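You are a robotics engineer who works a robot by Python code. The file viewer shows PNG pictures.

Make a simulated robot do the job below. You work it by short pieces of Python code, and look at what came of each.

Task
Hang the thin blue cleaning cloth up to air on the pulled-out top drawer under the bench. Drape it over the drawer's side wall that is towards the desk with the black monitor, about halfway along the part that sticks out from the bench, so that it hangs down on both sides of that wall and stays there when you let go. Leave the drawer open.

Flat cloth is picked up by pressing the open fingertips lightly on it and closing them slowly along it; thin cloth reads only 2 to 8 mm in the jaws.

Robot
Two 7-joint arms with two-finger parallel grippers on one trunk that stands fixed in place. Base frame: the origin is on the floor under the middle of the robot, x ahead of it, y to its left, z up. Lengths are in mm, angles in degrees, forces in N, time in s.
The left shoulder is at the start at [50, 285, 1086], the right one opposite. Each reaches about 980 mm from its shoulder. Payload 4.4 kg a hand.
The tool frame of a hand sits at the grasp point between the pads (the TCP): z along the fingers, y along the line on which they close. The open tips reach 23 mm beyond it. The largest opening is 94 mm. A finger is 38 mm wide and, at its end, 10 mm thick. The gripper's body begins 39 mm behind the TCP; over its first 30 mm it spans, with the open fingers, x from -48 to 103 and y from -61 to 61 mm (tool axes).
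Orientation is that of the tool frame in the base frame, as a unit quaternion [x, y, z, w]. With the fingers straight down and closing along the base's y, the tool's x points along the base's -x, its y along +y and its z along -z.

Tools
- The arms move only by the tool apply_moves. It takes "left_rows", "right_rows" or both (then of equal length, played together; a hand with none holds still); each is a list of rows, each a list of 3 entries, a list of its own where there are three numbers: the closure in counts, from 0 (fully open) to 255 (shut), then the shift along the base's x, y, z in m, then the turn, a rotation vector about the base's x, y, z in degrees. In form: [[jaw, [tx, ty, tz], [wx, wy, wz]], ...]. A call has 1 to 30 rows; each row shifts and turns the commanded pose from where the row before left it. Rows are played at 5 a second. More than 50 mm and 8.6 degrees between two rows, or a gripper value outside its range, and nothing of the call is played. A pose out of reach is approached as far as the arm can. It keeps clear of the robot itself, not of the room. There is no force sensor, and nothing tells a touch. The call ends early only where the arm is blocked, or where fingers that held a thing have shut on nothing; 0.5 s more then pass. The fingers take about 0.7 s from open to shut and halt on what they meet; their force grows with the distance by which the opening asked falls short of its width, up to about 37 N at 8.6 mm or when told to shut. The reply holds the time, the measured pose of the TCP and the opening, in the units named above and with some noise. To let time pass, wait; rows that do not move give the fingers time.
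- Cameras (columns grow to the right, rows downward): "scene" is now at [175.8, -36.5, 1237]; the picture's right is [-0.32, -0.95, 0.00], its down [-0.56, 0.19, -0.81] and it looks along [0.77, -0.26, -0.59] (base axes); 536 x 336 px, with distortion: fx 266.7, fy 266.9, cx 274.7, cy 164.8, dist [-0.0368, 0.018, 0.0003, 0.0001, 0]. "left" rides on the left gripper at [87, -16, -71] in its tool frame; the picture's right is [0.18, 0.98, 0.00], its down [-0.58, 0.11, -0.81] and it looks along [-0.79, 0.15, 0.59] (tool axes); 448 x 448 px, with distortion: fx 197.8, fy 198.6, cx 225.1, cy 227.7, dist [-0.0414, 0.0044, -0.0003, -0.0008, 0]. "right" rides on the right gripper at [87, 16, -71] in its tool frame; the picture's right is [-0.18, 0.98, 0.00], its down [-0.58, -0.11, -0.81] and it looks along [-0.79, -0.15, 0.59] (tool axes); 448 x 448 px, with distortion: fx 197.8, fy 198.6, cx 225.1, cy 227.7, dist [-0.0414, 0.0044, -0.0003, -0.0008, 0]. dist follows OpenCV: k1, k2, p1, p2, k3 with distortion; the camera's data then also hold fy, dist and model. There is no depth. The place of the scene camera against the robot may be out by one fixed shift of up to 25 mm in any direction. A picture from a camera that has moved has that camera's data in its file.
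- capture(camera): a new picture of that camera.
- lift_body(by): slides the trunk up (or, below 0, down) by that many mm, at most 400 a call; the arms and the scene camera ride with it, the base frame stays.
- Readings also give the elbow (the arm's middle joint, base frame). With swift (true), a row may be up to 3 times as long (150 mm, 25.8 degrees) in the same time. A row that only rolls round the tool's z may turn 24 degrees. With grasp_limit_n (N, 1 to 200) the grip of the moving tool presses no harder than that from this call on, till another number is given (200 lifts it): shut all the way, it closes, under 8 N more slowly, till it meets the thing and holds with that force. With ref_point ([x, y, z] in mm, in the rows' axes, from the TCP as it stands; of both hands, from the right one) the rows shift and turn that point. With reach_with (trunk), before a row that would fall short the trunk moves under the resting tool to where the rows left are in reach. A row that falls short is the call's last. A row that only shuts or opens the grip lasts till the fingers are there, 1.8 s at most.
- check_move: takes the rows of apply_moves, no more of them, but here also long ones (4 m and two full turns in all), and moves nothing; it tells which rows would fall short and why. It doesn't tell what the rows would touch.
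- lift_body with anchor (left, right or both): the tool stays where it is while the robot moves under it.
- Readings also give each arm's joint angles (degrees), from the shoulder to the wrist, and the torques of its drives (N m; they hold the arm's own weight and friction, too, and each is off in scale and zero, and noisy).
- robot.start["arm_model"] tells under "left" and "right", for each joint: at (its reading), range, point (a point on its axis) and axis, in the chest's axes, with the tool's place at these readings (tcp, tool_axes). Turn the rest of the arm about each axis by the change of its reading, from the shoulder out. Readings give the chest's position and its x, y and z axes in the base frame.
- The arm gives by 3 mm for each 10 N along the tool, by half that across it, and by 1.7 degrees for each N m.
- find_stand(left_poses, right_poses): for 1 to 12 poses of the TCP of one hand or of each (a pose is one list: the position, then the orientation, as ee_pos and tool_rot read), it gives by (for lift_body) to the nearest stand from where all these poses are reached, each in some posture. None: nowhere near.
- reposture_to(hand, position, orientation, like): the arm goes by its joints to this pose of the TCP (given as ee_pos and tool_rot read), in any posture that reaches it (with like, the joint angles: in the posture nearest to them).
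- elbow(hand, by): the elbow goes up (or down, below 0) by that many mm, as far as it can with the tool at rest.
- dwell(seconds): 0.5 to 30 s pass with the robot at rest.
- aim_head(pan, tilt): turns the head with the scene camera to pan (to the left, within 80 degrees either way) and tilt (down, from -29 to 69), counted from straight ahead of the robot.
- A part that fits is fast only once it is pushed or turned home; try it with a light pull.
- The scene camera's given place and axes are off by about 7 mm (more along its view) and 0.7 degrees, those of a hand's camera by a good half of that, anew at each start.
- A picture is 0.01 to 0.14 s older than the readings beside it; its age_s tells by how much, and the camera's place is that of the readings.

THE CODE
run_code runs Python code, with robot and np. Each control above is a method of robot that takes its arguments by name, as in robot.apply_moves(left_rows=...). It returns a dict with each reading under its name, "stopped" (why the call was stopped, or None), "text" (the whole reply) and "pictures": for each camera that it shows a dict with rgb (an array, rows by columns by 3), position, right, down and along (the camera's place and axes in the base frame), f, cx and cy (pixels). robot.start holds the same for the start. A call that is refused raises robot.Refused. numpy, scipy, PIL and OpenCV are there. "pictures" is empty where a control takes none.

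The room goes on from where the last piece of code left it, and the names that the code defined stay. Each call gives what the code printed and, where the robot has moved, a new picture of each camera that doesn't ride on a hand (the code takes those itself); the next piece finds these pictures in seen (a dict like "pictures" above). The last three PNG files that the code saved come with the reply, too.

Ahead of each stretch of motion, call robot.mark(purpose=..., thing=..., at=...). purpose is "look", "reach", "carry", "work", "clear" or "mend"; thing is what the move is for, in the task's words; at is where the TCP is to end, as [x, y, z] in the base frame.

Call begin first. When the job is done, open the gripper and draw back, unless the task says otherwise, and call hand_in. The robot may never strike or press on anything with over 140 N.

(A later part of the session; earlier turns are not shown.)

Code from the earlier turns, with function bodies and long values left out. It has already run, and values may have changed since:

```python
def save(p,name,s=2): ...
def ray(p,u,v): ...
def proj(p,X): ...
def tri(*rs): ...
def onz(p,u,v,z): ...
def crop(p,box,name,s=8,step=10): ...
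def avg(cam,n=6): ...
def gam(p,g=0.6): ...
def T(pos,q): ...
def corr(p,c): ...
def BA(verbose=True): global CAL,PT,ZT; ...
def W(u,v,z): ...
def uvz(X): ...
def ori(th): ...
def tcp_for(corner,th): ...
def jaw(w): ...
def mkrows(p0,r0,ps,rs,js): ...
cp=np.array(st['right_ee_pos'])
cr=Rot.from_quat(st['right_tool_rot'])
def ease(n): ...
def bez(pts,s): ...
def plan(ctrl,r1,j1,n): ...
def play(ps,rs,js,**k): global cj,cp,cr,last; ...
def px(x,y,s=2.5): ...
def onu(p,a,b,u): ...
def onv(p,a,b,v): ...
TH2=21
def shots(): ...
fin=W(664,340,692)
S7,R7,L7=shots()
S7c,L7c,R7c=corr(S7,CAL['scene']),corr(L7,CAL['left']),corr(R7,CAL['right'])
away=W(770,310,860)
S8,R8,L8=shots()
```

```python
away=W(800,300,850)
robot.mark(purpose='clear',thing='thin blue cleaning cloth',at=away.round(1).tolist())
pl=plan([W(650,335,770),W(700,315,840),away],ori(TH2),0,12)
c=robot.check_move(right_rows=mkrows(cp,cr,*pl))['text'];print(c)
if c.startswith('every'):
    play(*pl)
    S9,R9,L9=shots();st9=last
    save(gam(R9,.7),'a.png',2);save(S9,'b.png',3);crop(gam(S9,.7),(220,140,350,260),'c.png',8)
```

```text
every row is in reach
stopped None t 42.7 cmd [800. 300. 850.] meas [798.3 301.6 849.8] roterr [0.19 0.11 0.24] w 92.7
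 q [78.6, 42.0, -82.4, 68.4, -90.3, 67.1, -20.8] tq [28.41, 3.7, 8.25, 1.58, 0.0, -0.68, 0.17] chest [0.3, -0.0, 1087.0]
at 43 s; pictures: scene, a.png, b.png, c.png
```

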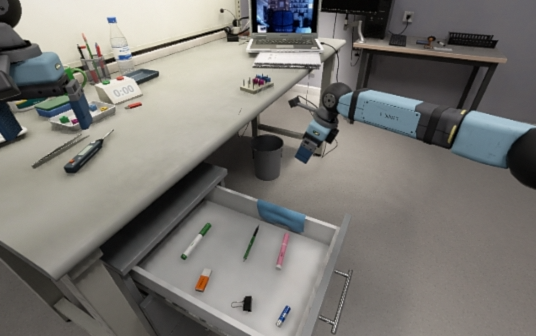

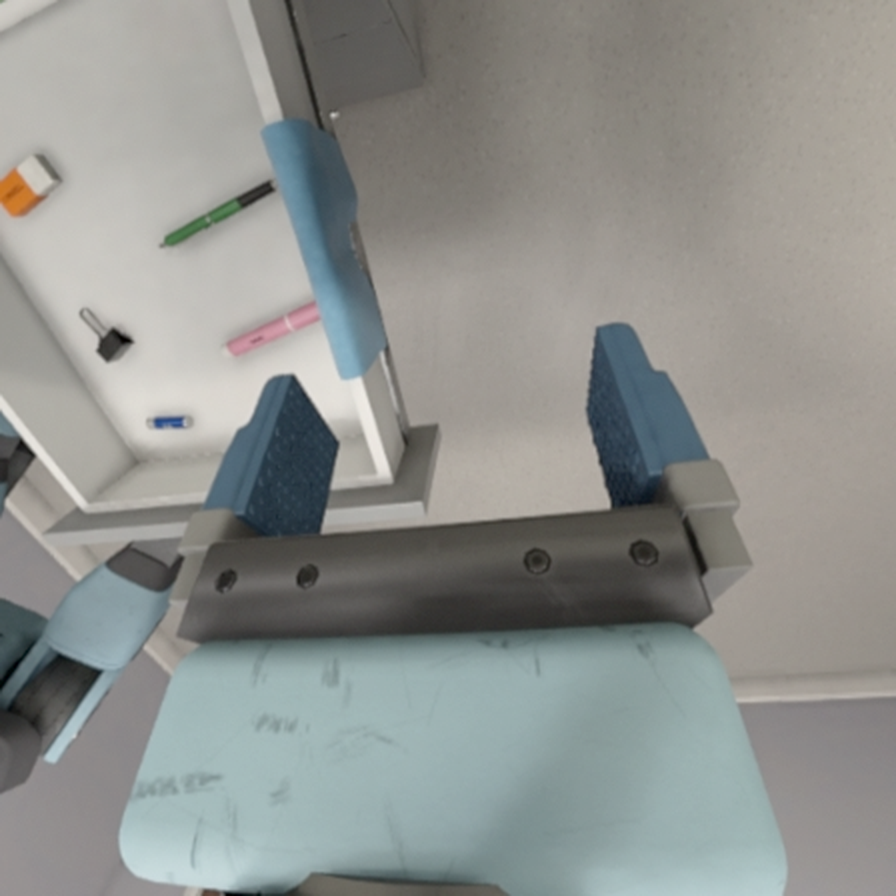

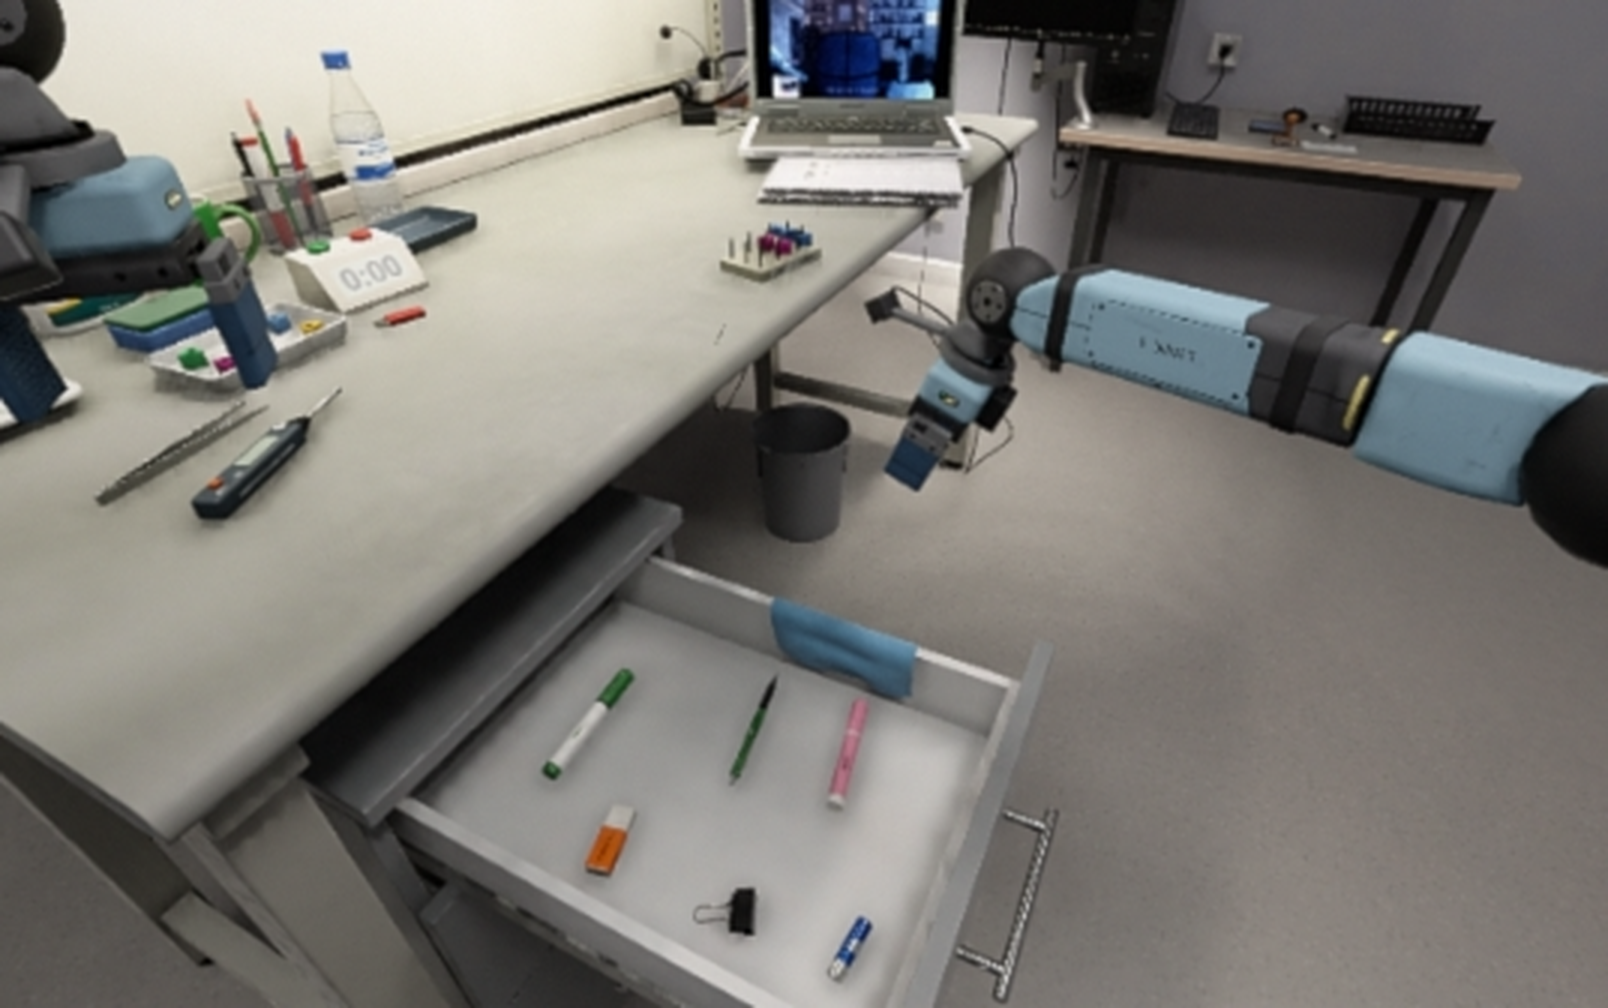

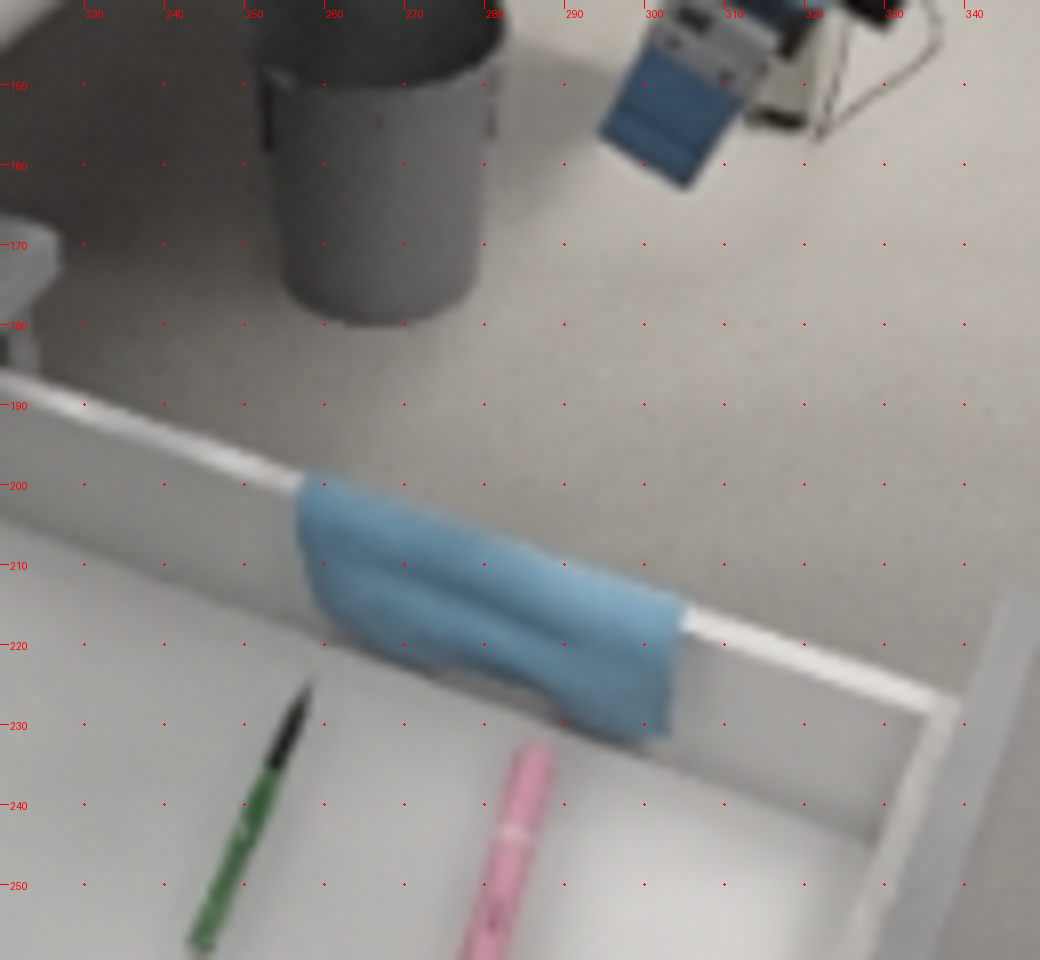

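```python
r=robot.dwell(seconds=3)
S10,R10,L10=shots()
Sx,Rx=corr(S10,CAL['scene']),corr(R10,CAL['right'])
def mask(p,box):
    a=p['rgb'].astype(int)[box[1]:box[3],box[0]:box[2]];m=(a[...,2]-a[...,0])>20
    ys,xs=np.nonzero(m);return len(xs),round(xs.mean(),2),round(ys.mean(),2)
print(mask(R9,(120,50,200,186)),mask(R10,(120,50,200,186)),mask(S9,(245,190,320,240)),mask(S10,(245,190,320,240)))
print('outer hem',[onu(Rx,*px(*c,2),712) for c in[(337,140),(357,200),(351,235),(386,345)]])
print('inner hem',[onu(Sx,*c,688) for c in[(260,216),(270,222),(280,222.5),(301,232)]])
print('ends',uvz([onz(Sx,257.5,200,664),onz(Sx,304.5,216,664)]),r['right_gripper_width'])
crop(gam(R10,.7),(100,40,240,220),'a.png',5)
```

```text
(2796, np.float64(40.45), np.float64(72.93)) (2815, np.float64(40.46), np.float64(73.01)) (839, np.float64(36.15), np.float64(25.07)) (841, np.float64(36.23), np.float64(25.07))
outer hem [array([712. , 422.1, 583.3]), array([712. , 382.2, 568.2]), array([712. , 358.3, 610.5]), array([712. , 264.8, 591.3])]
inner hem [array([688. , 411.8, 608. ]), array([688. , 375.5, 597.2]), array([688. , 340.1, 612.4]), array([688. , 268.7, 604.7])]
ends [[699.5 425.  664. ]
 [701.2 266.5 664. ]] 92.7
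at 46 s; pictures: scene, a.png
```

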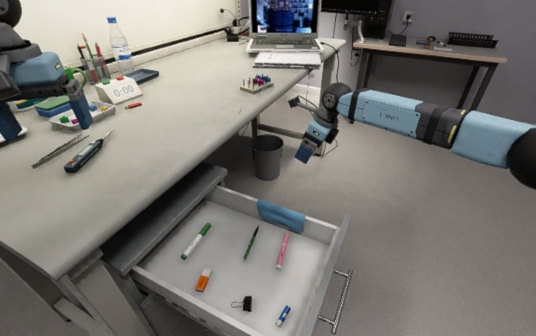

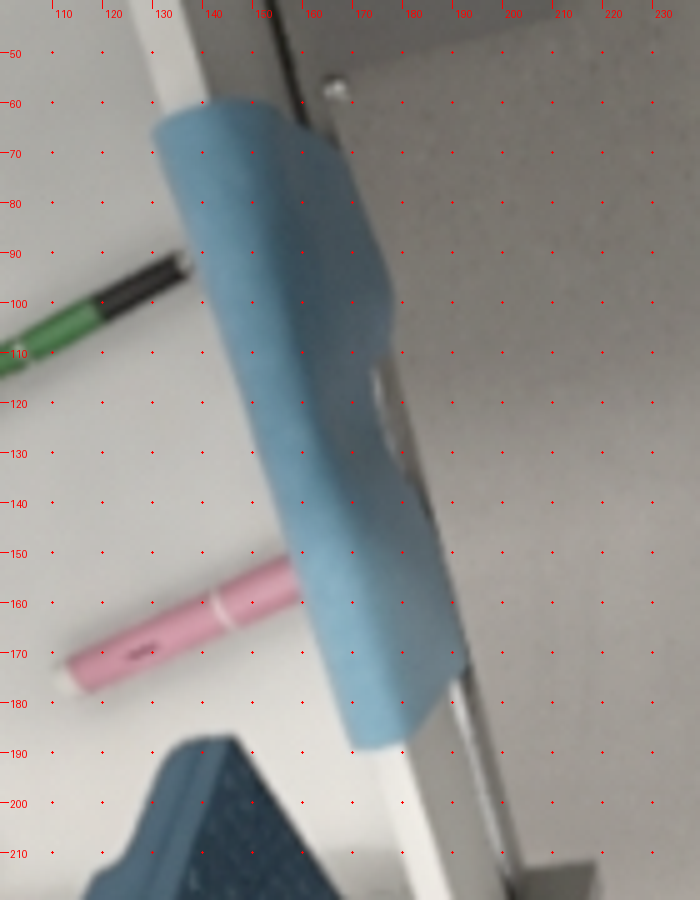

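Request:
hand_in()

```text
Handed in.
```

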